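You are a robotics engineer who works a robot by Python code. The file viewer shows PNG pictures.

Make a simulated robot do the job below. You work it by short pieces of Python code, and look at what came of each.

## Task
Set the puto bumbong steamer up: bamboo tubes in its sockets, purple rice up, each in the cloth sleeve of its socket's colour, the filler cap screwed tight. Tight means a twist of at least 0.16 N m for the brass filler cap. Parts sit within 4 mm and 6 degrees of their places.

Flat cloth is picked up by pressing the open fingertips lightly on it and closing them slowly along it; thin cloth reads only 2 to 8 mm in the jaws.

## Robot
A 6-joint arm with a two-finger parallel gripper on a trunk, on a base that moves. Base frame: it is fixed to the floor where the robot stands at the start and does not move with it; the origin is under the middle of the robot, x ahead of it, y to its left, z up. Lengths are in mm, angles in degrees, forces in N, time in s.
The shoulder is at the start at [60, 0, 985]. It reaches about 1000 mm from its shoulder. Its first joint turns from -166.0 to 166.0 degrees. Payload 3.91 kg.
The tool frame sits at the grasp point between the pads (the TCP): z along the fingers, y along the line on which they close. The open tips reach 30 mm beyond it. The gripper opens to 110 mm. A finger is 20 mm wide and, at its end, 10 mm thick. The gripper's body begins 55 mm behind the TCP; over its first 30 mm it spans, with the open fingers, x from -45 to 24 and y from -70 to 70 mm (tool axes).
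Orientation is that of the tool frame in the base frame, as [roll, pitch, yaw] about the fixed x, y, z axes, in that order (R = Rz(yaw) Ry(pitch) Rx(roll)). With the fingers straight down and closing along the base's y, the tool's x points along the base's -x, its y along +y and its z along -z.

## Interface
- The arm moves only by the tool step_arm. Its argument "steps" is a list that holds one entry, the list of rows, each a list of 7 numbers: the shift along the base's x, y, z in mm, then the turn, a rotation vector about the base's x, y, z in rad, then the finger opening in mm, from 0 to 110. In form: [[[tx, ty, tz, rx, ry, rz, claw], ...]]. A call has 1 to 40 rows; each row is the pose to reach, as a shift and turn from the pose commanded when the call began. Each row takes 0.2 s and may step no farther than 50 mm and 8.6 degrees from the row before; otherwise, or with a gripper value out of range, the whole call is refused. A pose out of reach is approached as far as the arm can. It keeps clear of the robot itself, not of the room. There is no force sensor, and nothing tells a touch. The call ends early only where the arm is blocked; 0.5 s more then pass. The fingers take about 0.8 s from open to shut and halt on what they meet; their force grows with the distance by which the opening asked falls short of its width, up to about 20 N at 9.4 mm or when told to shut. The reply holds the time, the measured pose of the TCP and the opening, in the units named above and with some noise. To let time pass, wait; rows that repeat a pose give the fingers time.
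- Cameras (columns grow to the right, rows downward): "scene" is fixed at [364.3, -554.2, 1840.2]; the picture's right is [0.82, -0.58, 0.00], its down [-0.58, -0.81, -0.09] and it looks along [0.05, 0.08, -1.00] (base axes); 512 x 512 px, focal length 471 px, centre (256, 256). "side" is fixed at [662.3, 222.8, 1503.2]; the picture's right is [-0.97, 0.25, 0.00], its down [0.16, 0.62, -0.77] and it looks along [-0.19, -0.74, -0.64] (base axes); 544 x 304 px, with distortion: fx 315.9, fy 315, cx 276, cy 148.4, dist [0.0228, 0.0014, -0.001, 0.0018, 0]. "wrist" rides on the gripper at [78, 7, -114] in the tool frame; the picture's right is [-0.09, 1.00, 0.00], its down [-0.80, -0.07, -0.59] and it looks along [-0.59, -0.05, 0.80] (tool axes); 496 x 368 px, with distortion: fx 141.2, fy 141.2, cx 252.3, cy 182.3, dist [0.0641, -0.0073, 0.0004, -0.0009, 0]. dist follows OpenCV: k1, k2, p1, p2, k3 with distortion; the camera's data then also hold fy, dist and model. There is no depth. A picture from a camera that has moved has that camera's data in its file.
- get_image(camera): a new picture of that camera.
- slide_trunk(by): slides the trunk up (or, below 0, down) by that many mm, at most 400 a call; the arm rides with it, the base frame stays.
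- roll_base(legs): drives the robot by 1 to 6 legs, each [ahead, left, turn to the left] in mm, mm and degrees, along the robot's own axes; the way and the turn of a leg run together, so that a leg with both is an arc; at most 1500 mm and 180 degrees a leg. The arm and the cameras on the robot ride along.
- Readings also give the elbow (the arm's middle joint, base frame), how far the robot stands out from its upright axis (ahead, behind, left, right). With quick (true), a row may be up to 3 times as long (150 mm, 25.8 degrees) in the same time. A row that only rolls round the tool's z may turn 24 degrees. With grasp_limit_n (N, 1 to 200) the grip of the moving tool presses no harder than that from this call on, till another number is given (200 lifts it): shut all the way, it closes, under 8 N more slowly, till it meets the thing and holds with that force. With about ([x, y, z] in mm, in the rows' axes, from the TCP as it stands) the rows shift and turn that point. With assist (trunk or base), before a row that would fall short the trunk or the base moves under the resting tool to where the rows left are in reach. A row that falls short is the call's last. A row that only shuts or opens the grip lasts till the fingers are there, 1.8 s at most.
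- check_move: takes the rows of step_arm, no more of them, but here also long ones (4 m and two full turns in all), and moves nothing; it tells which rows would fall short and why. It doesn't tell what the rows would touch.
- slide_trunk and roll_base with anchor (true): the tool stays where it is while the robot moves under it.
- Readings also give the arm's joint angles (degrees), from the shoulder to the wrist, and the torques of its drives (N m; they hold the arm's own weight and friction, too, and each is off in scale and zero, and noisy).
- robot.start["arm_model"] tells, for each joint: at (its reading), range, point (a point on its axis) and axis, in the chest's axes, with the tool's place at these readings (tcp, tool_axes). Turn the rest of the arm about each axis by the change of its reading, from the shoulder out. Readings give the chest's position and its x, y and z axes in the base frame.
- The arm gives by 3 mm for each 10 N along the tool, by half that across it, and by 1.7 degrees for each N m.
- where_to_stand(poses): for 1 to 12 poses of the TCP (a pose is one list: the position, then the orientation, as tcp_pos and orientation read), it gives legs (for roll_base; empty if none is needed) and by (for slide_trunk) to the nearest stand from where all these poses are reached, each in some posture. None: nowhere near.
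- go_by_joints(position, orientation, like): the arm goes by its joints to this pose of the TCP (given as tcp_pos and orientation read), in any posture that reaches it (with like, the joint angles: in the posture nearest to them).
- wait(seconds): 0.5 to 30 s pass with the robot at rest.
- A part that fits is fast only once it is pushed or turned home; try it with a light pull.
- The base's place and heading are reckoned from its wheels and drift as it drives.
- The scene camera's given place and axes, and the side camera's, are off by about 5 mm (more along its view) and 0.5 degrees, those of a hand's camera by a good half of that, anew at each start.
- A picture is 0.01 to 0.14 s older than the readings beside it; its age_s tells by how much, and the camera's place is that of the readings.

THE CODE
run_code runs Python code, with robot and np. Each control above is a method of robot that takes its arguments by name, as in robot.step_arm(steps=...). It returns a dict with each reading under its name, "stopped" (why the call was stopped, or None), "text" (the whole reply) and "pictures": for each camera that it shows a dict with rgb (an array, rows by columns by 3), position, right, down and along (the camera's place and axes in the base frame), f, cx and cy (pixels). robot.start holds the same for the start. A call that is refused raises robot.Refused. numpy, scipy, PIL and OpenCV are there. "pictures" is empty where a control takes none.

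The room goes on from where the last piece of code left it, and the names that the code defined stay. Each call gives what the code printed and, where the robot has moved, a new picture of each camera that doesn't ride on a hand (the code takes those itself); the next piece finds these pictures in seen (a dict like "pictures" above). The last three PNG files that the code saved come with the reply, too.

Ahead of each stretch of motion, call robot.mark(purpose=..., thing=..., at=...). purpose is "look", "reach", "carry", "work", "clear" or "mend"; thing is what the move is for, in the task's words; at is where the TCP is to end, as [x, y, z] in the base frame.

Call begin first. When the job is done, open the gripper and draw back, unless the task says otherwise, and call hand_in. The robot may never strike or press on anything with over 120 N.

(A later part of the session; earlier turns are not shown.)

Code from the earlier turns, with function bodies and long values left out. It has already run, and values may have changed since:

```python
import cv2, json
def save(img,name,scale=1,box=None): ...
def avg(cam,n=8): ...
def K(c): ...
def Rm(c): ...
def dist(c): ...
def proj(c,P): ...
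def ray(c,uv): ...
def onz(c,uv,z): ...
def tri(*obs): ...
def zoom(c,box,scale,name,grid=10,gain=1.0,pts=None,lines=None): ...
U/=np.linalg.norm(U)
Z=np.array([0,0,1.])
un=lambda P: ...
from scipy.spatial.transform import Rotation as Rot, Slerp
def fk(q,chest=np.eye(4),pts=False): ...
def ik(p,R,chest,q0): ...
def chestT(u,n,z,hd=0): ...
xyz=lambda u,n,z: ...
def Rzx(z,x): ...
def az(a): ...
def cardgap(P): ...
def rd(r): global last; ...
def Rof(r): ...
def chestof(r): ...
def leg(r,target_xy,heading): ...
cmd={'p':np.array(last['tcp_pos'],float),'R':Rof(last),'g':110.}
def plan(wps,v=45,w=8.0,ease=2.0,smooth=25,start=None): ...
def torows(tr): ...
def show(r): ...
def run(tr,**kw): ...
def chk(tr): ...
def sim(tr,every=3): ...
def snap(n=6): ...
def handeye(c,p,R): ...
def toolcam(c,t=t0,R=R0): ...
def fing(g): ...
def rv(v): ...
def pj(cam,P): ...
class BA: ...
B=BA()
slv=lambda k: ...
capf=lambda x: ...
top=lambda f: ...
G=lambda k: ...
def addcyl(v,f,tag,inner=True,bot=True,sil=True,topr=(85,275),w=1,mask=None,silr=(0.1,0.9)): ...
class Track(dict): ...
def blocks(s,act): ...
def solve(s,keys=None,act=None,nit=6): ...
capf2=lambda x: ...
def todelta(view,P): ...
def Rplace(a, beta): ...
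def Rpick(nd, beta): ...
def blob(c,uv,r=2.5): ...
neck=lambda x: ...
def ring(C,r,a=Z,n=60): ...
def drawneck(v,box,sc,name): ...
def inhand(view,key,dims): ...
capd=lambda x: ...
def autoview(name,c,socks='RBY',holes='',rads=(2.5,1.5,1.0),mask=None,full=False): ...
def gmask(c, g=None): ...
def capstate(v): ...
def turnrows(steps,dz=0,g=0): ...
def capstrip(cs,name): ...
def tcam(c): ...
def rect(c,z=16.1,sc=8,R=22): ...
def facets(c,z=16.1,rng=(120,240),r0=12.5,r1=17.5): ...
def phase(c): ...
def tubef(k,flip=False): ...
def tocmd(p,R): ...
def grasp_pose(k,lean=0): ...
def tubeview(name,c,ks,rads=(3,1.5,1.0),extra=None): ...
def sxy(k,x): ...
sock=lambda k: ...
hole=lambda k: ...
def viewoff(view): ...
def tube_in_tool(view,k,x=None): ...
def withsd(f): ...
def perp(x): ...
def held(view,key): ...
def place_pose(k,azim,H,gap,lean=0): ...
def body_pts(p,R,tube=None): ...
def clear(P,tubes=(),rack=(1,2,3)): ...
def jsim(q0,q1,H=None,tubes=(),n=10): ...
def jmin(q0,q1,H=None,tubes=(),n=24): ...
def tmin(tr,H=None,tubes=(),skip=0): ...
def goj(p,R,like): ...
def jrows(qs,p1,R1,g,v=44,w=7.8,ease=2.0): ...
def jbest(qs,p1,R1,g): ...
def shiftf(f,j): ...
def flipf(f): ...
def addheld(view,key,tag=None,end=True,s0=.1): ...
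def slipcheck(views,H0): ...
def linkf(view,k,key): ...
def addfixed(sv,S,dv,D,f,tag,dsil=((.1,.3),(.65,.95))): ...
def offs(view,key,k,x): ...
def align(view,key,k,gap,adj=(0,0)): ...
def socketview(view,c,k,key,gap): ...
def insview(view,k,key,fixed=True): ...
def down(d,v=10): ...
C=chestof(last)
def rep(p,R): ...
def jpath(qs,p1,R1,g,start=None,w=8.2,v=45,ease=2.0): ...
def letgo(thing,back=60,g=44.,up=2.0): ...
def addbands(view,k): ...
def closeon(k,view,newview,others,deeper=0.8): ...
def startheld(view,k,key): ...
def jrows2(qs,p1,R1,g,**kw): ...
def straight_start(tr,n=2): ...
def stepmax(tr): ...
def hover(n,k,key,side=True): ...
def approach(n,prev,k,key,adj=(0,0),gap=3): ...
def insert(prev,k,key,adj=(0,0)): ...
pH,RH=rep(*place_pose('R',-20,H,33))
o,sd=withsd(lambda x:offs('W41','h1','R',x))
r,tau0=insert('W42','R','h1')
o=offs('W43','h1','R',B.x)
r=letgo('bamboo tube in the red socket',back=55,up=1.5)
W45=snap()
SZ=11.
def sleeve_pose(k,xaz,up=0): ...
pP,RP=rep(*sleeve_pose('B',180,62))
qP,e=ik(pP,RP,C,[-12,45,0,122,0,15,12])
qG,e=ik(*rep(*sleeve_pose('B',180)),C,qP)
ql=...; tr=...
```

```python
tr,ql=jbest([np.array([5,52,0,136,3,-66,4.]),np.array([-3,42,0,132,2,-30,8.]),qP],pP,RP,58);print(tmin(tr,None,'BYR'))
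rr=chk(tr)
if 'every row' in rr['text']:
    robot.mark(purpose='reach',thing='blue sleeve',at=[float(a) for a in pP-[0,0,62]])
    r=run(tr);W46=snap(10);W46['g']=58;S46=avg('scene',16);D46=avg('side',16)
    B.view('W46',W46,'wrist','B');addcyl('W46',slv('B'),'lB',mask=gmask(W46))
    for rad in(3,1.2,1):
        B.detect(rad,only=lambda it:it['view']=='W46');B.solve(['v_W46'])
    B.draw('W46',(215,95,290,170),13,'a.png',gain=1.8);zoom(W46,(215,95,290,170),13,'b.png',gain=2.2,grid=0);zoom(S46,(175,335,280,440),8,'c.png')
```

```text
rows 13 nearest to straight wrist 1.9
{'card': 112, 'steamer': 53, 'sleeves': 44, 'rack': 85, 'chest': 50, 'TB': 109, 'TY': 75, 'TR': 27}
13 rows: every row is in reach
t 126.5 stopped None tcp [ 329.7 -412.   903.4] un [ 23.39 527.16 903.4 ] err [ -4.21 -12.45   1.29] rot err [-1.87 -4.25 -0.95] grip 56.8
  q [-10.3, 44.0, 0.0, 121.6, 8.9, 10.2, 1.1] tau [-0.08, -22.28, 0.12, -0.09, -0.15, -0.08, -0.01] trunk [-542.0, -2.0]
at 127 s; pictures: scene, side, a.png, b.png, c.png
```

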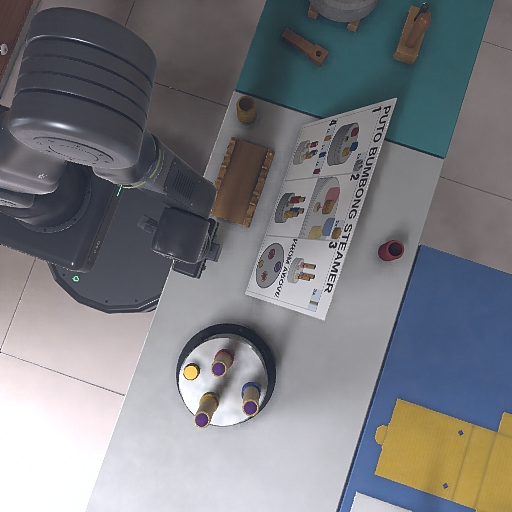

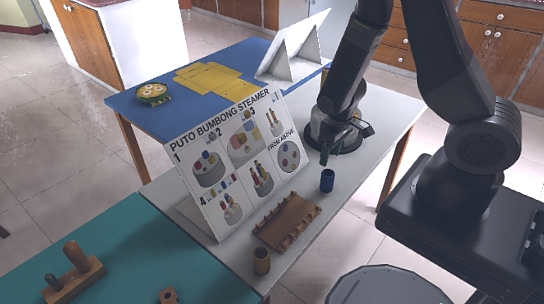

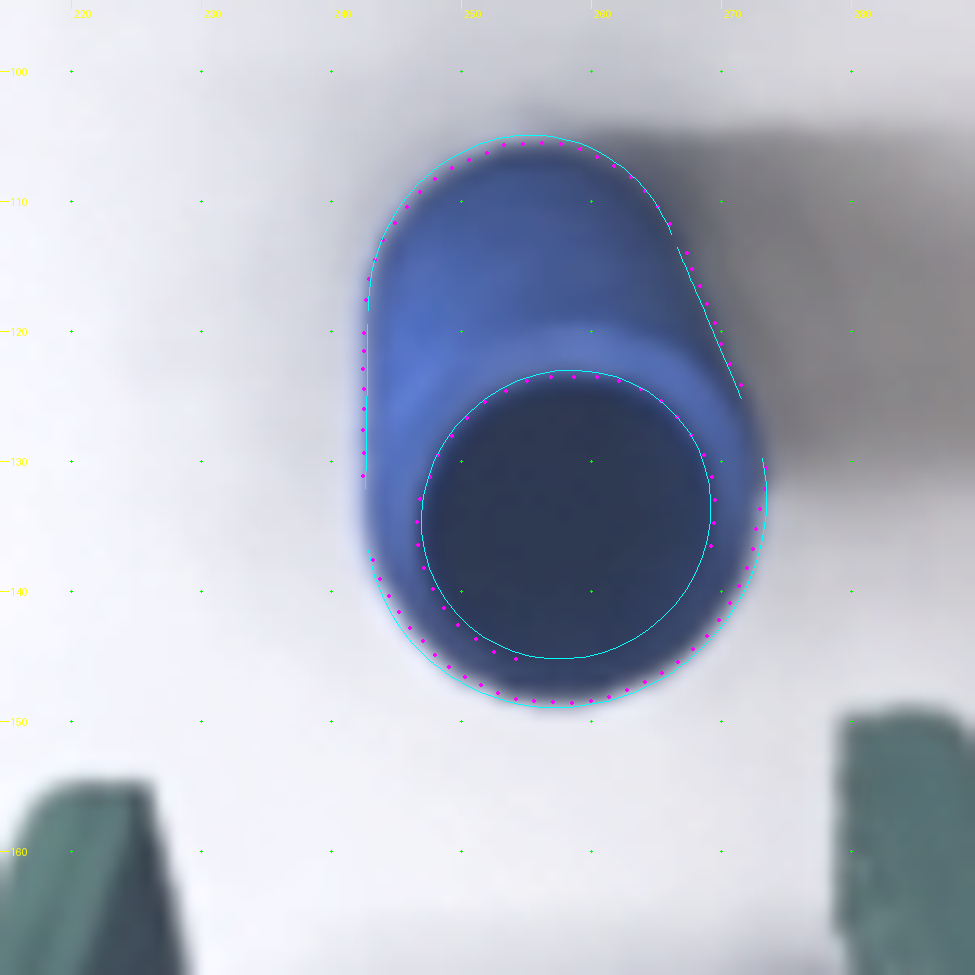

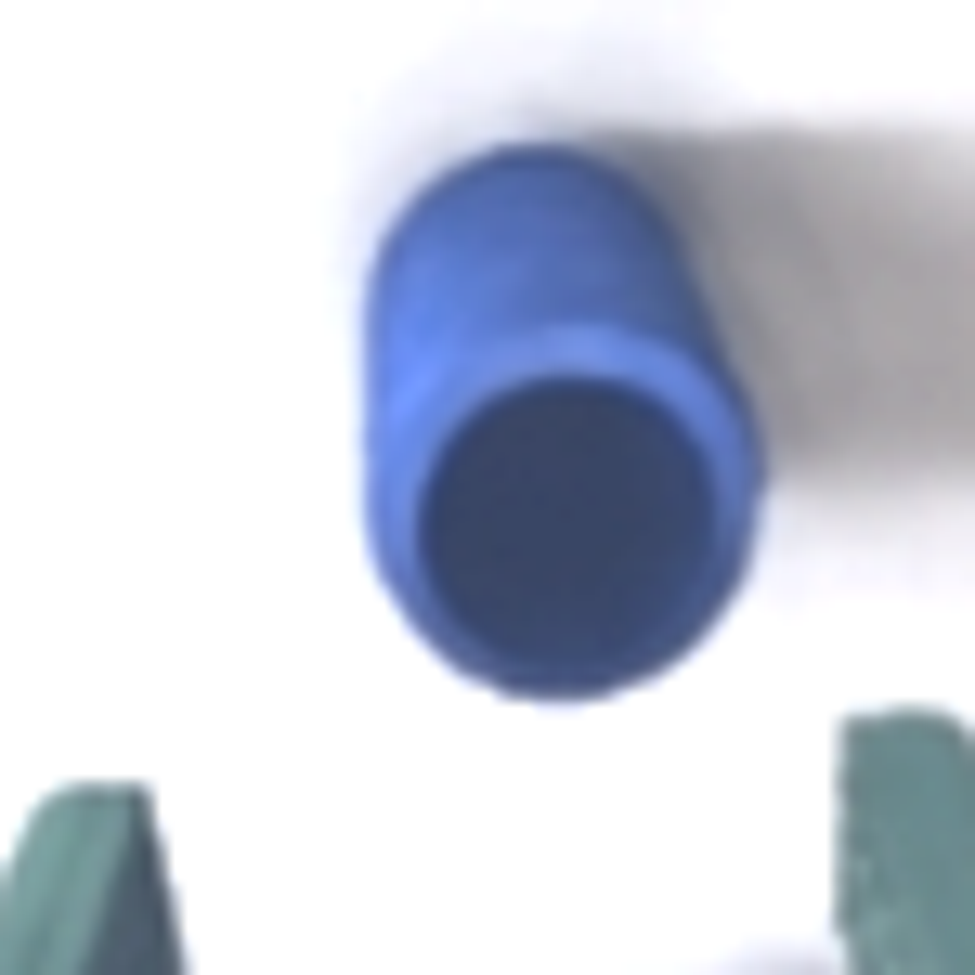

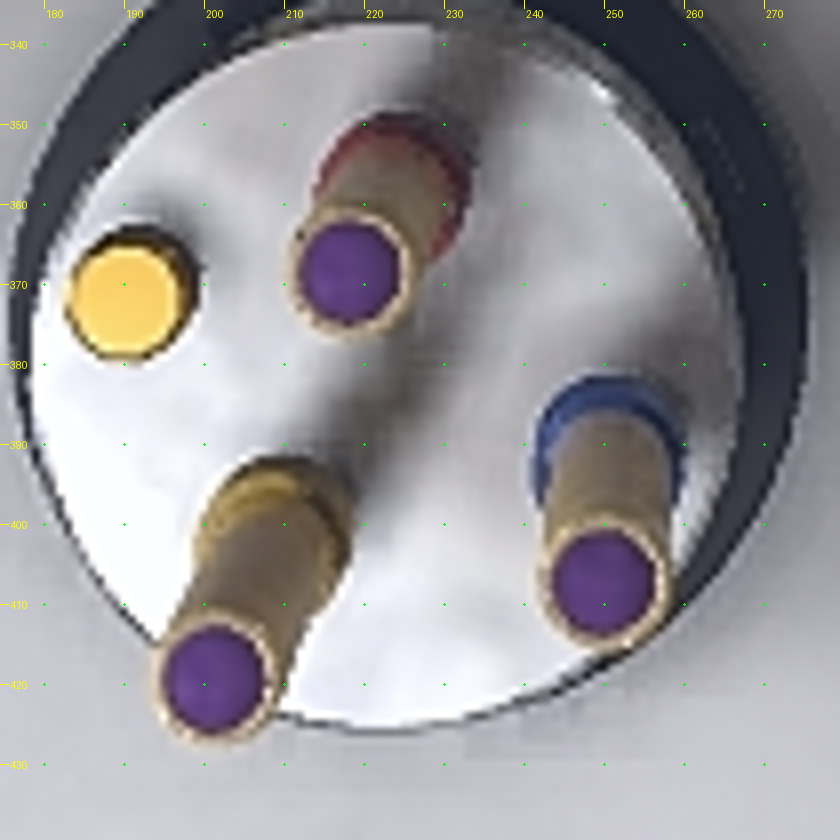

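```python
print(last['text'])
print(ql.round(1)[-5:])
for i in (-3,-2,-1):print(i,tr[i][0],np.degrees(Rot.from_matrix(Rof(last)@tr[i][1].T).as_rotvec()))
print(B.x['v_W46'],B.tool('W46')[0])
```

```text
t: 126.5
tcp_pos: [329.7, -412.0, 903.4]
orientation: [177.6, 4.0, 124.6]
grip_width: 56.8
joint angles: [-10.3, 44.0, 0.0, 121.6, 8.9, 10.2, 1.1]
joint torques: [-0.08, -22.28, 0.12, -0.09, -0.15, -0.08, -0.01]
elbow: [336.3, -340.4, 1473.2]
out of reach, approached as far as the arm can: row 12 (row 12: the arm can't take that pose from this posture; short by 4.0 mm and 2.0 degrees)
joints allow a turn about the tool's z of: [170.0, -170.0]
trunk travel left (down, up): [-542.0, -2.0]
robot x, y, heading: [119.8, -99.0, -55.7]
stands out: [417.0, 280.0, 280.0, 280.0]
chest position: [120.4, -98.8, 1127.2]
chest axes: [[0.5621, -0.8271, -0.0009], [0.8271, 0.5621, -0.0002], [0.0006, -0.0007, 1.0]]
[[ -7.6  42.2   0.  128.4   1.2 -10.7  10. ]
 [ -9.6  42.5   0.  126.4   0.8  -2.3  10.8]
 [-11.7  43.    0.  124.2   0.3   6.   11.6]
 [-13.2  43.7   0.  122.5   0.   12.1  12.2]
 [-13.7  43.9   0.  121.9  -0.1  14.1  12.4]]
-3 [ 331.12 -412.74  905.43] [2.61 0.64 0.87]
-2 [ 333.03 -403.33  902.03] [-0.79 -3.02 -0.5 ]
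-1 [ 333.91 -399.55  902.11] [-1.87 -4.25 -0.95]
[-0.03 -0.2   0.07  0.01  0.02 -0.  ] [ 331.91 -413.79  903.08]
at 127 s; pictures: none, as the robot has not moved
```

```python
C=chestof(last)
p,R=B.tool('W46');cmd['p'],cmd['R']=rep(p,R);cmd['g']=57.
pP,RP=rep(*sleeve_pose('B',180,64))
robot.mark(purpose='reach',thing='blue sleeve',at=[float(a) for a in pP-[0,0,64]])
tr=plan([(pP,RP,58)],v=10,w=2.5,ease=1.0);rr=chk(tr)
if 'every row' in rr['text']:
    r=run(tr);print('reach' in r['text'])
    W47=snap(10);W47['g']=58
    B.view('W47',W47,'wrist','B');addcyl('W47',slv('B'),'lB',mask=gmask(W47))
    for rad in(3,1.2,1):
        B.detect(rad,only=lambda it:it['view']=='W47');B.solve(['v_W47'])
    print(B.solve());B.rep(['slv','zt','lB','v_W46','v_W47'])
    p,R=B.tool('W47');print('sleeve top in tool',R.T@(slv('B')(B.x)[0]-p),'tilt',np.degrees(R.T@Z)[:2],*viewoff('W47'))
```

```text
3 rows: every row is in reach
t 128.5 stopped None tcp [ 333.6 -399.   904.2] un [ 34.21 518.96 904.2 ] err [-0.31  0.55  0.09] rot err [ 0.02  0.01 -0.04] grip 58.0
  q [-13.8, 44.1, 0.0, 122.2, -0.3, 13.7, 12.6] tau [0.22, -22.26, 0.09, -0.28, -0.16, -0.04, 0.01] trunk [-542.0, -2.0]
False
663.0
slv [67.05 20.46 14.8 ] +- [0.33 0.05 0.08]
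zt [761.57] +- [0.59]
lB [ 335.94 -400.6 ] +- [0.79 0.75]
v_W46 [-0.08 -0.13  0.06  0.01  0.03  0.  ] +- [0.33 0.33 0.53 0.11 0.11 0.12]
v_W47 [ 0.25 -0.16  0.05  0.01  0.   -0.  ] +- [0.32 0.34 0.54 0.11 0.11 0.12]
sleeve top in tool [ 0.1   0.4  75.18] tilt [-0.01 -0.05] [-0.26 -0.22  0.06] [-0.04  0.02 -0.1 ]
at 129 s; pictures: scene, side
```

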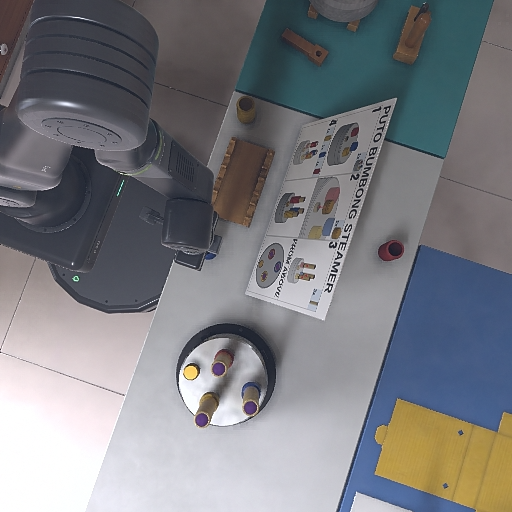

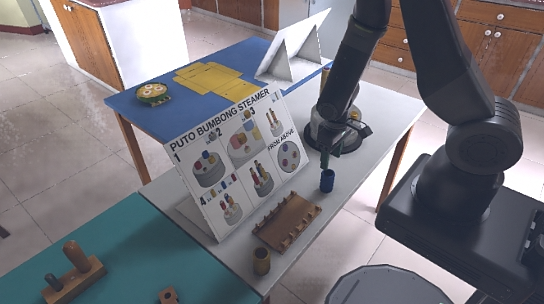

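```python
r=rd(robot.slide_trunk(by=-64));cmd['p']=cmd['p']-[0,0,64];show(r);C=chestof(last)
def sleeveview(name,k,g=58):
    c=snap(12);c['g']=g;B.view(name,c,'wrist','B');addcyl(name,slv(k),'l'+k,mask=gmask(c),topr=(100,260))
    for rad in(3,1.5):
        B.detect(rad,only=lambda it:it['view']==name);B.solve(['v_'+name])
    B.detect(1.0,only=lambda it:it['view']==name);B.solve()
    def f(x):
        p,R=B.tool(name,x);return np.r_[R.T@(slv(k)(x)[0]-p),np.degrees(R.T@Z)[:2]]
    print('sleeve top in tool, tilt',*withsd(f),'view shift',B.x['v_'+name]);return c,f(B.x)
W48,o=sleeveview('W48','B');B.rep(['slv'])
B.draw('W48',(210,105,300,200),10,'a.png',gain=1.8)
```

```text
t 129.9 stopped None tcp [ 333.  -398.7  840.1] un [ 33.9  518.36 840.1 ] err [-0.91  0.85 -0.01] rot err [ 0.02  0.01 -0.04] grip 58.0
  q [-13.7, 44.4, 0.0, 122.2, -0.3, 13.3, 12.6] tau [0.05, -21.89, 0.02, -0.24, -0.2, -0.08, -0.02] trunk [-478.0, 62.0]
sleeve top in tool, tilt [-0.21  0.78 11.69  0.02 -0.06] [0.3  0.16 0.56 0.12 0.12] view shift [ 0.06 -0.25  0.15  0.02  0.02 -0.  ]
slv [66.77 20.5  14.8 ] +- [0.33 0.05 0.07]
at 130 s; pictures: scene, side, a.png
```

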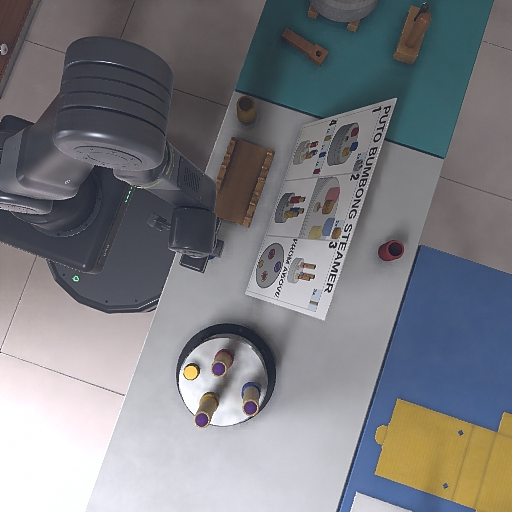

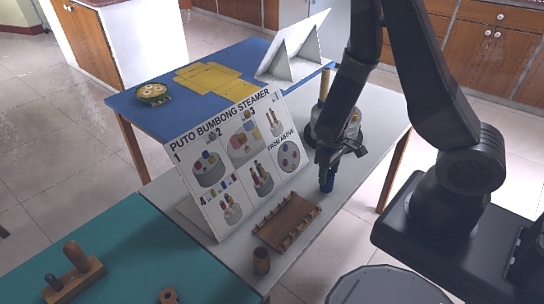

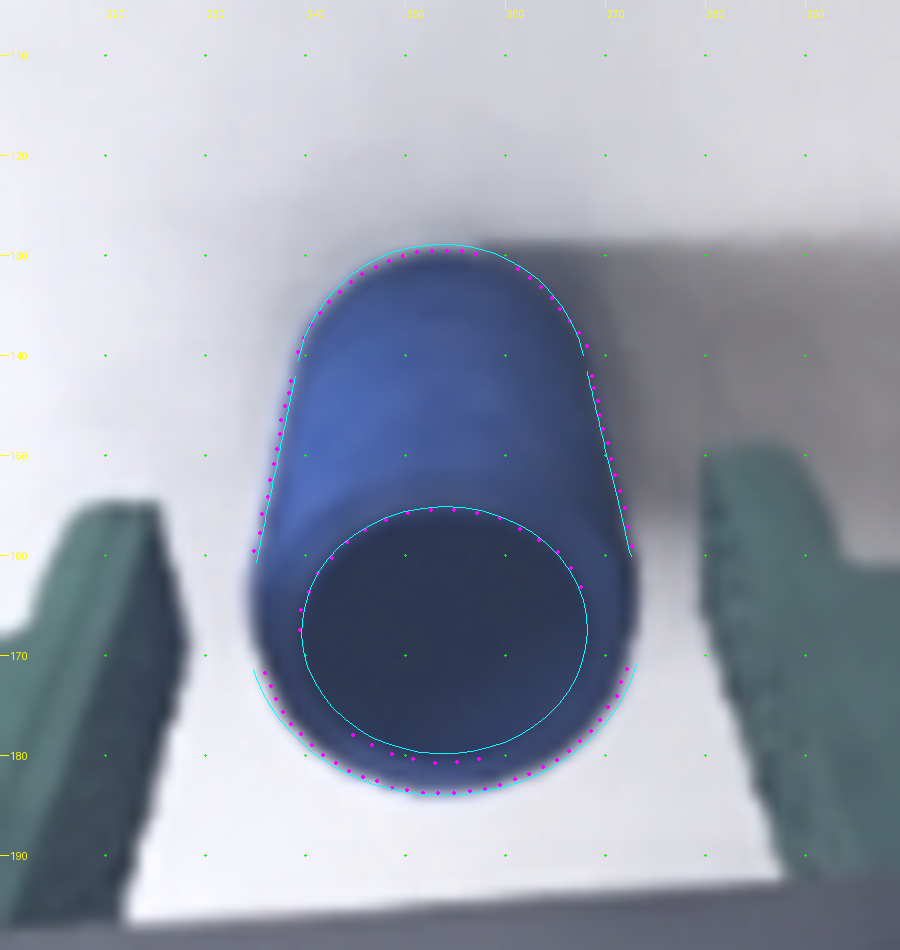

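```python
_curve=BA.curve
def curve(s,g,cam,kind,t):
    if len(g)==6: g=(g[0],g[1],g[5] if kind in('top','bot') else g[2],g[3],g[4])
    return _curve(s,g,cam,kind,t)
BA.curve=curve
B.par('slve',[20.],1.)
slv_old=slv
slv=lambda k:(lambda x:(np.r_[x['l'+k],x['zt']+x['slv'][0]],Z,x['slv'][1],x['slv'][2],x['slv'][0],x['slve'][0]))
for it in B.items:
    if it['tag'] in('lB','lY','lR'): it['fn']=slv(it['tag'][1])
# standing tubes
B.par('ttop',1019,1.5)
for k in 'RBY':B.par('st'+k,[0,0],2.5)
def stand(k,rice=True):
    def f(x):
        s=sxy(k,x);Ct=np.r_[s+x['st'+k],x['ttop']];b=np.r_[s,883.];a=(Ct-b)/np.linalg.norm(Ct-b);return Ct,a,x['tube'][0],x['rice'][0],120.
    return f
B.view('S46',S46,'scene')
for k in 'RBY':B.add('S46',stand(k),'in',0,360,tag='st'+k,w=1.5)
B.view('W45',W45,'wrist','B')
for rad in(2,1.2,1):
    B.detect(rad,only=lambda it:it['view']=='S46' or it['tag']=='lB' and it['view'] in('W46','W47','W48'));print(B.solve())
B.rep(['slv','slve','zt','ttop','stR','stB','stY'])
def s_in_tool(view,k,x):
    p,R=B.tool(view,x);return np.r_[R.T@(slv(k)(x)[0]-p),np.degrees(R.T@Z)[:2]]
o=s_in_tool('W48','B',B.x);print(o)
t_=cmd['p']+cmd['R']@np.array([o[0]*.5,o[1]*.8,0])
r=run([(t_,cmd['R'],50.),(t_,cmd['R'],0.)]);W49=snap(12);W49['g']=41
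zoom(W49,(210,105,300,200),10,'a.png',gain=1.8)
```

```text
618.9
617.5
617.1
slv [69.74 20.78 14.93] +- [0.36 0.05 0.06]
slve [19.56] +- [0.08]
zt [759.84] +- [0.59]
ttop [1018.95] +- [1.44]
stR [-0.9   0.07] +- [0.37 0.36]
stB [0.37 0.2 ] +- [0.35 0.41]
stY [-0.22 -0.08] +- [0.44 0.38]
[-0.11  0.81 10.62  0.01 -0.05]
t 131.9 stopped None tcp [ 334.7 -399.4  842.9] un [ 34.86 519.93 842.9 ] err [ 0.24 -0.18  2.79] rot err [ 0.1   0.07 -0.04] grip 41.0
  q [-13.9, 44.0, 0.0, 122.2, -0.3, 13.8, 12.8] tau [0.35, -22.08, 0.06, 0.03, -0.12, 0.08, -0.04] trunk [-478.0, 62.0]
at 132 s; pictures: scene, side, a.png
```

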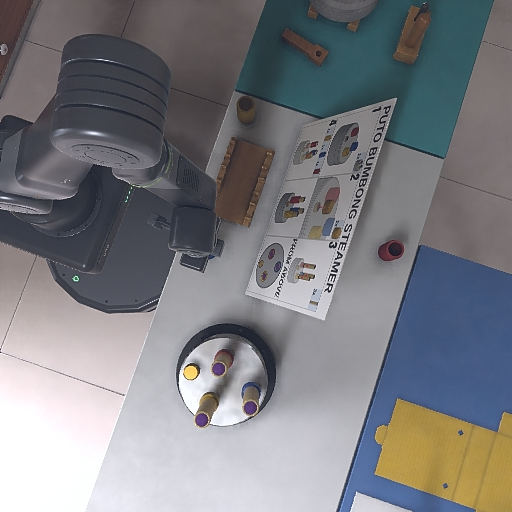

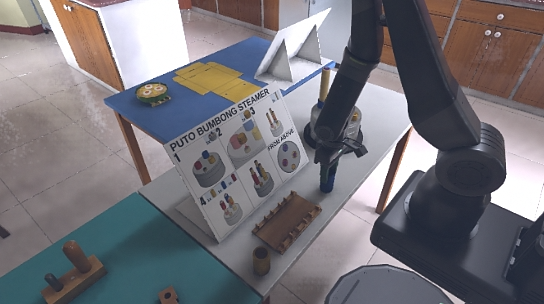

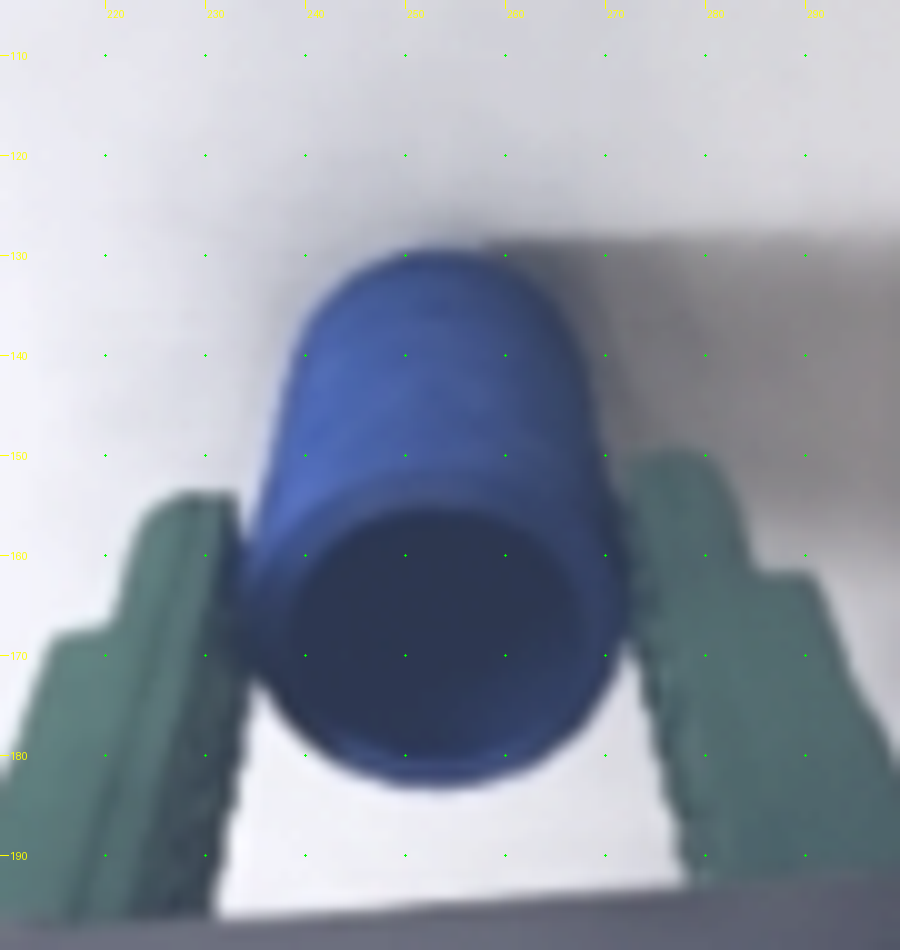

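```python
def heldsl(view,key):
    def f(x):
        p,R=B.tool(view,x);v=x[key];a=np.array([np.radians(v[3]),np.radians(v[4]),-1.]);a/=np.linalg.norm(a)
        return p+R@v[:3],R@a,x['slv'][1],x['slv'][2],x['slv'][0],x['slve'][0]
    return f
def addheldsl(view,key):
    f=heldsl(view,key);B.add(view,f,'bot',-70,70,tag=key);B.add(view,f,'top',125,235,tag=key);B.add(view,f,'in',-70,70,tag=key)
    for s in('s+','s-'):B.add(view,f,s,.45,.9,tag=key)
def startsl(view,c,prev,k,key):
    o=s_in_tool(prev,k,B.x);o[1]=0;B.view(view,c,'wrist','B');B.par(key,o,[1,.4,1,.25,.25]);addheldsl(view,key)
    for rad in(2,1.2,1):
        B.detect(rad,only=lambda it:it['tag']==key);B.solve([key])
    B.rep([key])
startsl('W49',W49,'W48','B','hB')
def slpts(p,R):
    return np.r_[body_pts(p,R),[p+R@np.array([x,y,z]) for z in(11,45,81) for x,y in((21,0),(-21,0),(0,21),(0,-21))]]
def slmin(tr,skip=0,tubes='BYR'):
    m={}
    for p,R,g in tr[skip:]:
        for k,v in clear(slpts(p,R),tubes).items():m[k]=min(m.get(k,999),v)
    return m
Rv=Rzx(-Z,az(180));offp,offr=np.array([-.3,-.2,0.]),np.zeros(3)
Tb=stand('B')(B.x)[0];pV,RV=tocmd(Tb+48*U+[0,0,81+28],Rv)
tr=plan([(cmd['p']+[0,0,70],cmd['R'],0),(tocmd(xyz(-40,590,1128),Rv)[0],RV,0),(pV,RV,0)],smooth=45)
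sim(tr,1);print(slmin(tr,3));rr=chk(tr)
```

```text
hB [ 0.23  0.04 10.9   0.07 -0.24] +- [0.28 0.16 0.49 0.19 0.19]
0 [ 34. 520. 851.] q [-14.  43.   0. 122.   0.  16.  12.] e 0.0 card 266 wrist [  34.  520. 1056.]
1 [ 32. 522. 882.] q [-13.  37.   0. 121.   0.  22.  12.] e 0.0 card 269 wrist [  32.  522. 1087.]
2 [ 26. 527. 924.] q [-12.  30.   0. 119.   0.  31.  10.] e 0.0 card 276 wrist [  26.  527. 1129.]
3 [ 15. 537. 964.] q [-10.  24.   0. 116.   0.  39.   8.] e 0.0 card 285 wrist [  15.  537. 1169.]
4 [   2.  548. 1003.] q [ -7.  20.   0. 112.   0.  48.   6.] e 0.0 card 296 wrist [   2.  548. 1208.]
5 [ -11.  560. 1041.] q [ -5.  17.   0. 107.   0.  55.   3.] e 0.0 card 312 wrist [ -11.  560. 1246.]
6 [ -26.  574. 1078.] q [ -2.  16.   0. 102.   0.  63.   1.] e 0.0 card 331 wrist [ -26.  573. 1283.]
7 [ -47.  592. 1110.] q [ 1. 16.  0. 96.  0. 69. -2.] e 0.0 card 346 wrist [ -47.  592. 1315.]
8 [ -75.  619. 1125.] q [ 5. 19.  0. 89.  0. 72. -6.] e 0.0 card 347 wrist [ -75.  619. 1330.]
9 [-106.  648. 1128.] q [ 8. 23.  0. 83.  0. 74. -9.] e 0.0 card 343 wrist [-106.  648. 1333.]
10 [-137.  677. 1128.] q [ 11.  28.   0.  76.   0.  76. -12.] e 0.0 card 341 wrist [-137.  677. 1333.]
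11 [-161.  698. 1128.] q [ 13.  31.   0.  71.   0.  78. -14.] e 0.0 card 343 wrist [-161.  698. 1333.]
12 [-168.  706. 1128.] q [ 14.  33.   0.  69.   0.  78. -15.] e 0.0 card 344 wrist [-168.  706. 1333.]
max joint step 8.857601380188097
{'card': 123, 'steamer': 134, 'sleeves': 53, 'rack': 115, 'chest': 146, 'TB': 30, 'TY': 87, 'TR': 35}
13 rows: every row is in reach
at 132 s; pictures: scene, side
```

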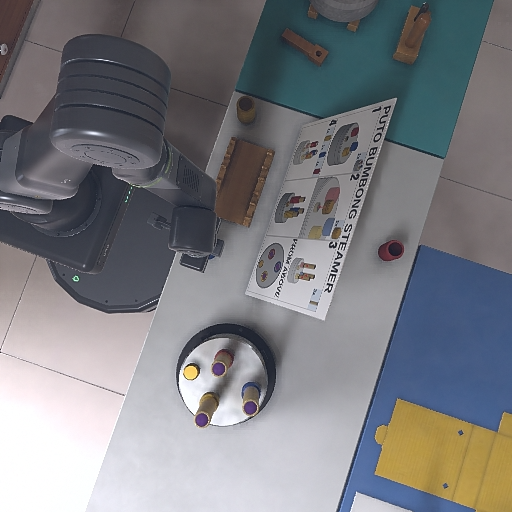

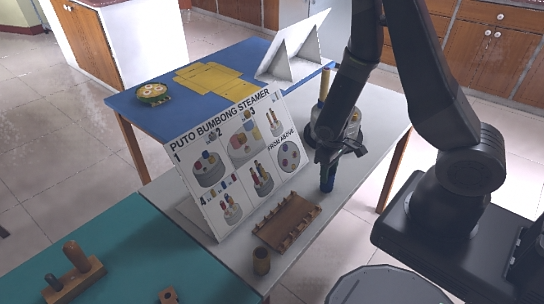

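```python
robot.mark(purpose='carry',thing='blue sleeve',at=[float(a) for a in tocmd(np.r_[Tb[:2],978],Rv)[0]])
r=run(tr)
def slmask(c):
    m=gmask(c,41);M=np.ones((368,496),np.uint8);P=np.r_[ring(np.array([0,0,9.]),23),ring(np.array([0,0,82.]),22)]
    c['_d']=dist(c);cv2.fillConvexPoly(M,cv2.convexHull(pj(tcam(c),P).round().astype(np.int32)),0)
    return lambda uv:m(uv)&(M[np.clip(uv[:,1].round().astype(int),0,367),np.clip(uv[:,0].round().astype(int),0,495)]>0)
def topsview(name,key,ks='RBY',full=True):
    c=snap(12);c['g']=41;B.view(name,c,'wrist','B');m=slmask(c)
    for k in ks:B.add(name,stand(k),'in',0,360,tag='st'+k,mask=m,w=1.5)
    for rad in(3,1.5):
        B.detect(rad,only=lambda it:it['view']==name);B.solve(['v_'+name])
    addheldsl(name,key)
    for rad in(1.2,1):
        B.detect(rad,only=lambda it:it['view']==name);B.solve() if full else B.solve(['v_'+name])
    return c
def sloffs(view,key,k,x):
    Ct,a,_,_,L,_=heldsl(view,key)(x);T,b,*_=stand(k)(x);d=Ct-a*L-T;p,R=B.tool(view,x);return np.r_[d@R[:,0],d@R[:,1],d[2],np.degrees((a-b)@R[:,0]),np.degrees((a-b)@R[:,1])]
W50=topsview('W50','hB')
print('sleeve mouth from tube top (tool x, y, up), lean',*withsd(lambda x:sloffs('W50','hB','B',x)));B.rep(['hB','ttop','rice','stR','stB','stY','v_W50'])
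B.draw('W50',(130,40,300,200),6,'a.png');B.draw('W50',(190,110,245,165),16,'b.png')
```

```text
t 135.5 stopped None tcp [ 279.7 -671.1 1131. ] un [-169.76  706.96 1131.  ] err [-0.32 -1.84  2.59] rot err [ 0.1   0.07 -0.02] grip 41.0
  q [13.5, 32.3, 0.0, 68.8, -0.1, 78.8, -14.9] tau [-0.28, -27.48, 0.37, -6.33, -0.74, 0.08, 0.04] trunk [-478.0, 62.0]
sleeve mouth from tube top (tool x, y, up), lean [-1.17 48.27 32.16 -0.01 -0.23] [0.37 0.3  0.99 0.24 0.23]
hB [ 0.12  0.01 10.93  0.1  -0.2 ] +- [0.28 0.14 0.48 0.17 0.15]
ttop [1018.44] +- [1.]
rice [11.06  0.  ] +- [0.05 0.5 ]
stR [-0.86  0.19] +- [0.27 0.28]
stB [ 0.01 -0.  ] +- [0.27 0.35]
stY [-0.32 -0.19] +- [0.36 0.32]
v_W50 [ 0.32  0.05  0.02  0.02 -0.02  0.05] +- [0.33 0.36 0.55 0.11 0.11 0.1 ]
at 136 s; pictures: scene, side, a.png, b.png
```

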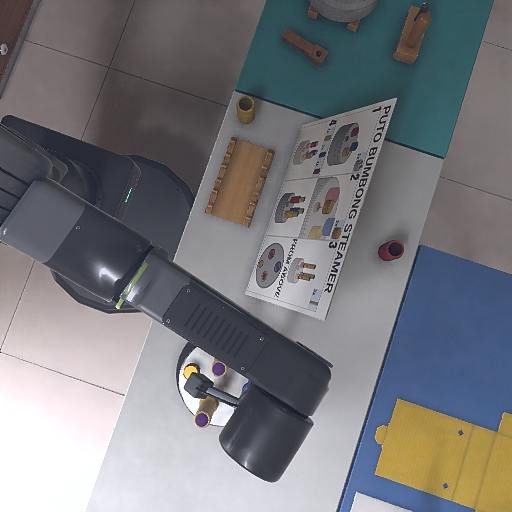

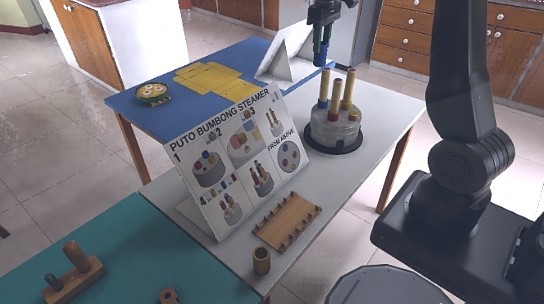

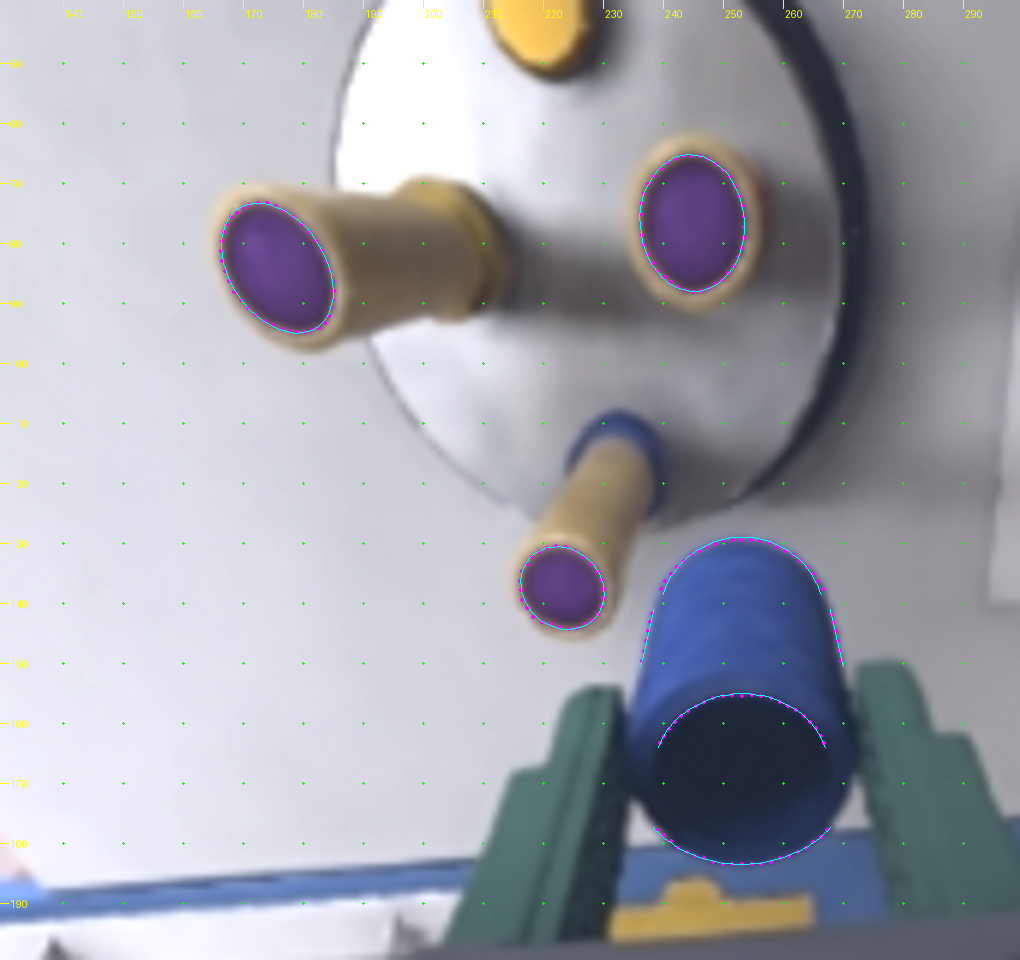

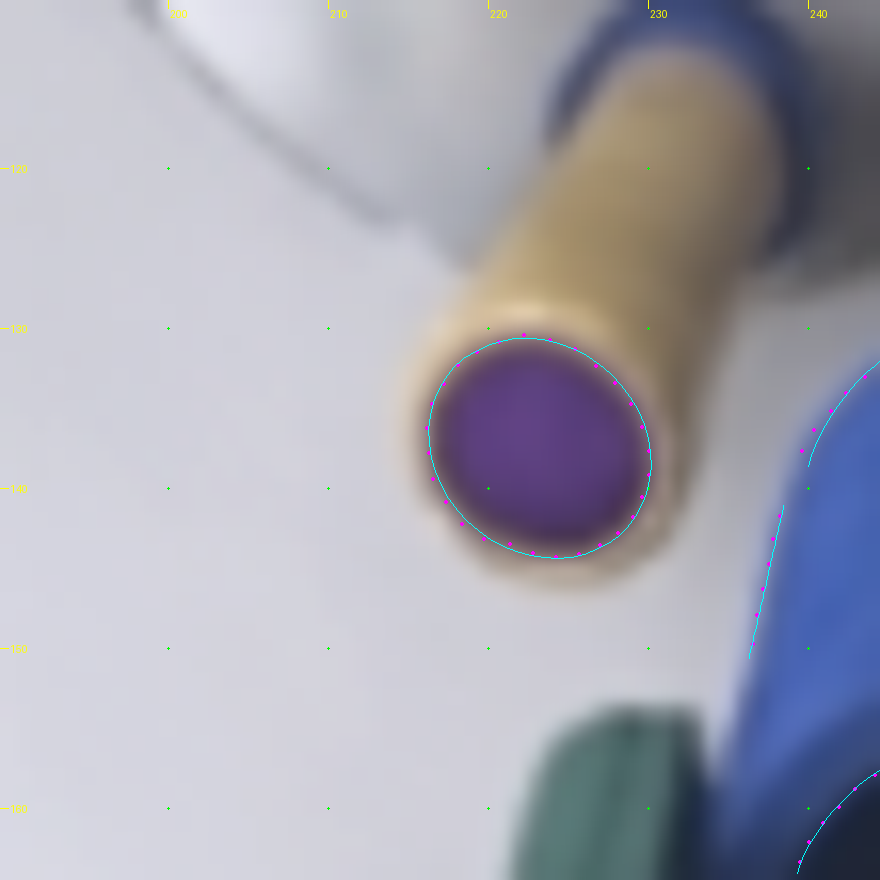

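```python
def slover(prev,key,k,gap=4,adj=(0,0)):
    o=sloffs(prev,key,k,B.x);R=cmd['R'];p1=cmd['p']+(adj[0]-o[0])*R[:,0]+(adj[1]-o[1])*R[:,1]-[0,0,o[2]-gap]
    return run(plan([(p1+[0,0,13],R,0),(p1,R,0)],v=22,smooth=10,ease=1.5))
r=slover('W50','hB','B')
W51=topsview('W51','hB','RY')
print('sleeve mouth from tube top (tool x, y, up), lean',*withsd(lambda x:sloffs('W51','hB','B',x)));B.rep(['hB','ttop','v_W51'])
B.draw('W51',(180,50,330,200),7,'a.png');D51=avg('side',12);zoom(D51,(305,30,365,110),10,'b.png')
```

```text
t 136.9 stopped None tcp [ 239.6 -695.3 1102.8] un [-216.41  702.86 1102.8 ] err [-0.5   1.12  2.55] rot err [ 0.16 -0.01 -0.02] grip 41.0
  q [18.4, 35.8, 0.0, 68.2, -0.1, 76.0, -19.7] tau [-0.36, -29.19, 0.07, -6.15, -0.75, -0.03, 0.02] trunk [-478.0, 62.0]
sleeve mouth from tube top (tool x, y, up), lean [ 1.59  0.71  3.27 -0.03 -0.14] [0.35 0.27 0.9  0.23 0.22]
hB [ 0.04 -0.   11.01  0.11 -0.2 ] +- [0.26 0.13 0.45 0.15 0.14]
ttop [1018.37] +- [0.88]
v_W51 [ 0.03 -0.55  0.08 -0.03  0.   -0.02] +- [0.32 0.32 0.49 0.12 0.11 0.1 ]
at 137 s; pictures: scene, side, a.png, b.png
```

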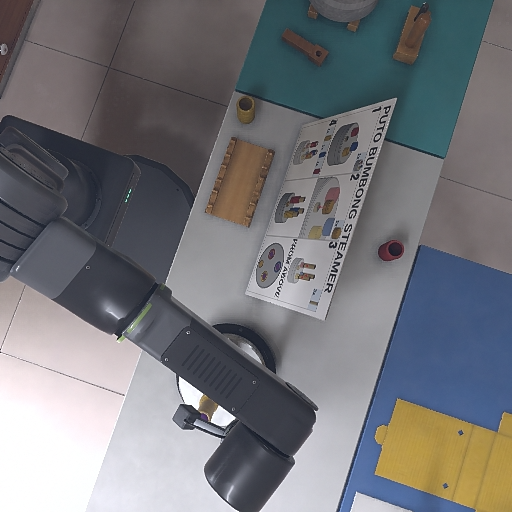

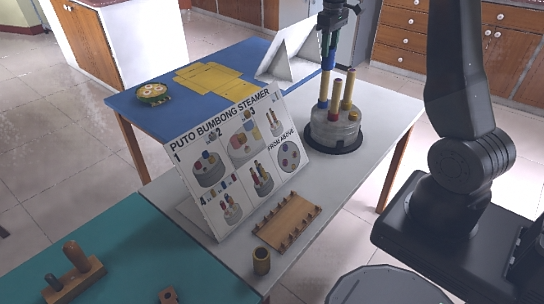

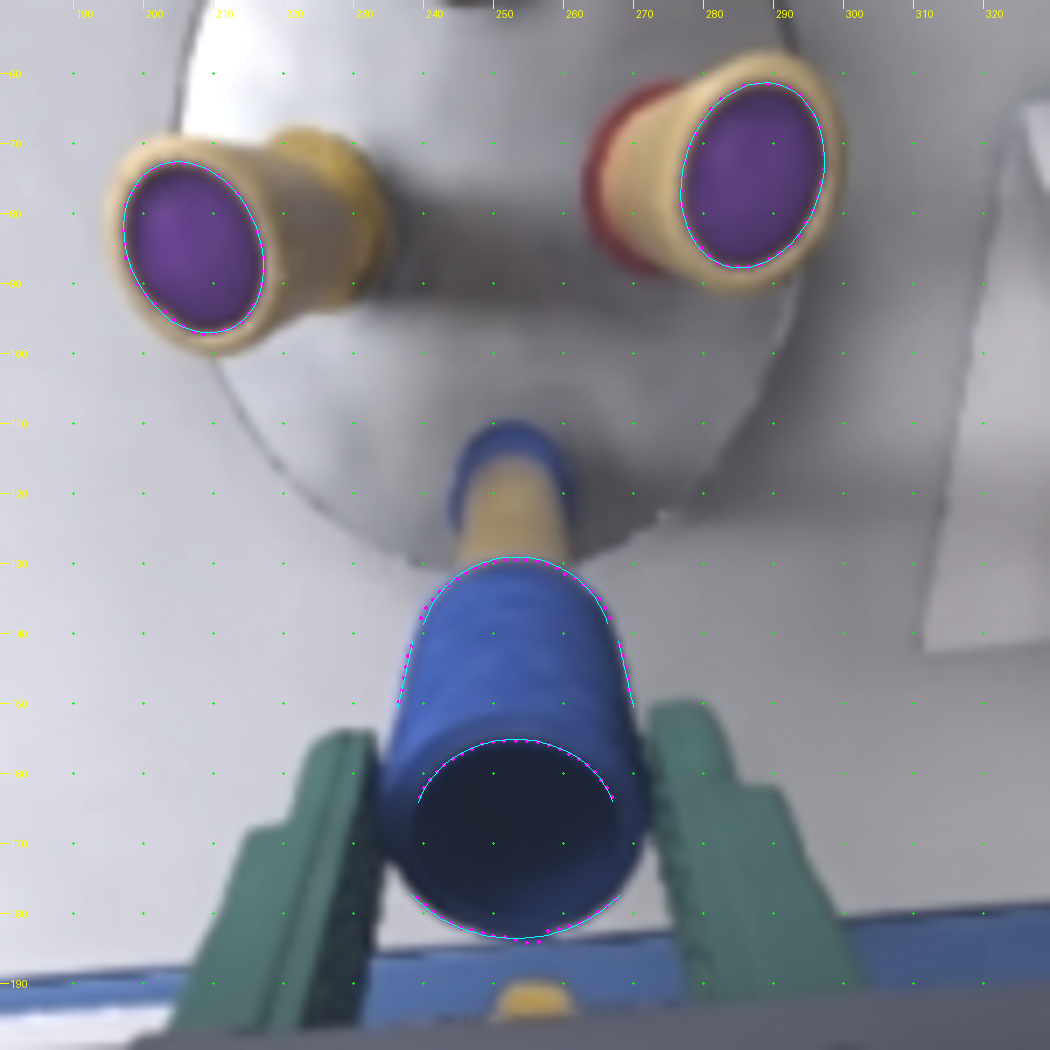

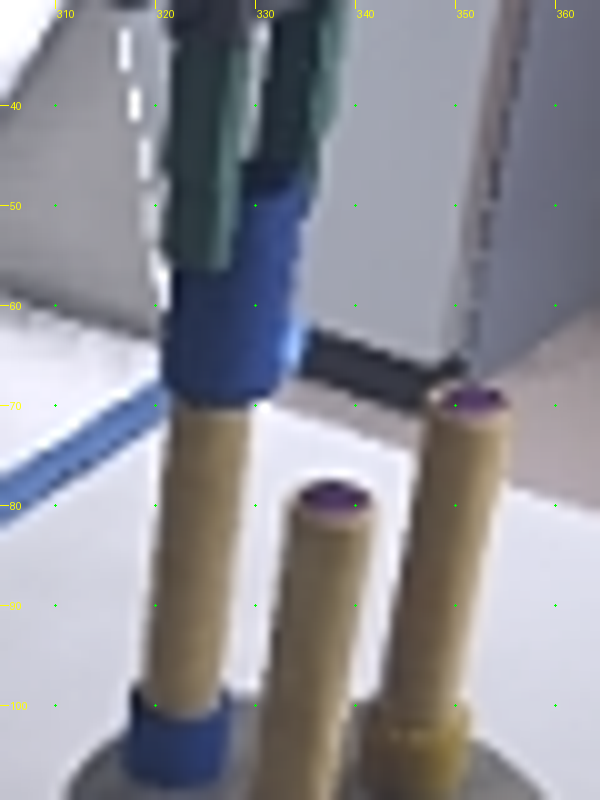

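```python
def slstart(prev,key,k,depth=4,gain=1.0):
    o=sloffs(prev,key,k,B.x);R=cmd['R'];p1=cmd['p']-gain*(o[0]*R[:,0]+o[1]*R[:,1]);tau0=last['joint torques']
    return run([(p1-[0,0,max(0,o[2]-3)],R,0),(p1-[0,0,o[2]],R,0),(p1-[0,0,o[2]+depth],R,0)]),tau0
def slcheck(name,key,k,ks):
    c=snap(10);c['g']=41;B.view(name,c,'wrist','B');m=slmask(c)
    for j in ks:B.add(name,stand(j),'in',0,360,tag='st'+j,mask=m,w=1.5)
    for rad in(3,1.5,1):
        B.detect(rad,only=lambda it:it['view']==name);B.solve(['v_'+name])
    B.par('tmp',B.x[key],[1,.4,2,2,1]);addheldsl(name,'tmp')
    for rad in(2,1):
        B.detect(rad,only=lambda it:it['tag']=='tmp');B.solve(['tmp'])
    o=sloffs(name,'tmp',k,B.x);print(name,'mouth from tube top',o,'in-hand change',B.x['tmp']-B.x[key],'pose off',viewoff(name)[0])
    B.items=[i for i in B.items if i['tag']!='tmp'];del B.x['tmp'];return c,o
print(viewoff('W51')[0])
r,tau0=slstart('W51','hB','B')
W52,o=slcheck('W52','hB','B','RY')
```

```text
[-0.21  0.46  2.43]
t 138.0 stopped None tcp [ 240.5 -697.1 1095.3] un [-216.75  704.85 1095.3 ] err [0.05 1.02 2.32] rot err [ 0.1   0.07 -0.02] grip 41.0
  q [18.4, 36.5, 0.0, 68.2, -0.1, 75.3, -19.8] tau [0.15, -28.42, -0.02, -6.35, -0.63, -0.08, 0.0] trunk [-478.0, 62.0]
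W52 mouth from tube top [-1.23 -0.66 -4.04 -0.01 -0.07] in-hand change [-0.19 -0.02  0.41 -0.02  0.02] pose off [-0.08 -0.67  2.81]
at 138 s; pictures: scene, side
```

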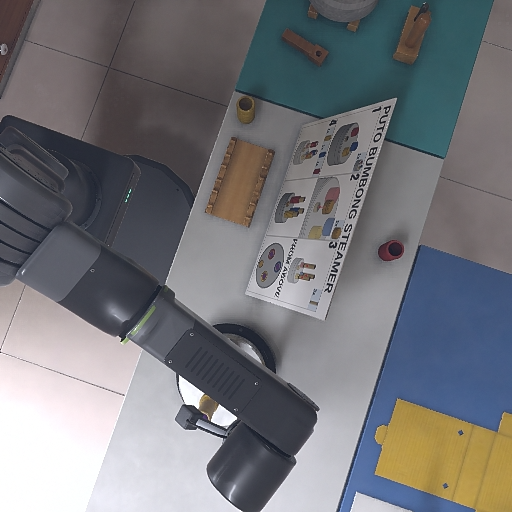

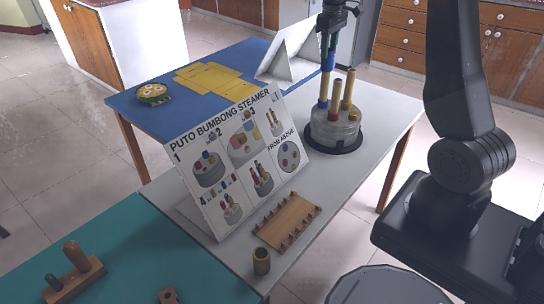

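```python
def slide(o,k,key,name,ks):
    R=cmd['R'];lat=-0.6*(o[0]*R[:,0]+o[1]*R[:,1]);ez=last['tcp_pos'][2]-cmd['p'][2];t4=last['joint torques'][3]
    total=o[2]+B.x['ttop'][0]-B.x['sock'][0]
    r=run(plan([(cmd['p']+lat-[0,0,9],R,0)],v=8,ease=1.0))
    if r['tcp_pos'][2]-cmd['p'][2]-ez>3.2 or r['joint torques'][3]-t4>2.0: print('load rises');return None,None
    r=run(plan([(cmd['p']-[0,0,total-9-4],R,0)],v=14,ease=1.5))
    return slcheck(name,key,k,ks)
robot.mark(purpose='carry',thing='blue sleeve',at=[float(a) for a in np.r_[cmd['p'][:2],978]])
W53,o=slide(o,'B','hB','W53','RY')
if W53: B.draw('W53',(130,10,380,200),4.5,'a.png');zoom(avg('side',12),(305,40,365,125),10,'b.png')
```

```text
t 139.0 stopped None tcp [ 239.1 -696.9 1086.7] un [-217.76  703.86 1086.7 ] err [-1.24  0.39  2.72] rot err [ 0.1   0.07 -0.02] grip 41.0
  q [18.4, 36.8, 0.0, 69.3, -0.1, 73.9, -19.8] tau [0.54, -28.71, 0.25, -6.16, -0.69, -0.06, -0.05] trunk [-478.0, 62.0]
t 141.0 stopped None tcp [ 241.8 -697.1  981.2] un [-215.7   705.61  981.2 ] err [1.46 0.19 1.82] rot err [ 0.1   0.07 -0.02] grip 41.0
  q [18.4, 43.9, 0.0, 75.9, -0.1, 60.2, -19.7] tau [-0.91, -30.42, 0.11, -5.57, -0.59, -0.02, 0.07] trunk [-478.0, 62.0]
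W53 mouth from tube top [   0.83    1.46 -116.92   -0.32   -0.3 ] in-hand change [ 0.6  -0.05 -1.6  -0.35 -0.15] pose off [0.88 0.32 1.51]
at 141 s; pictures: scene, side, a.png, b.png
```

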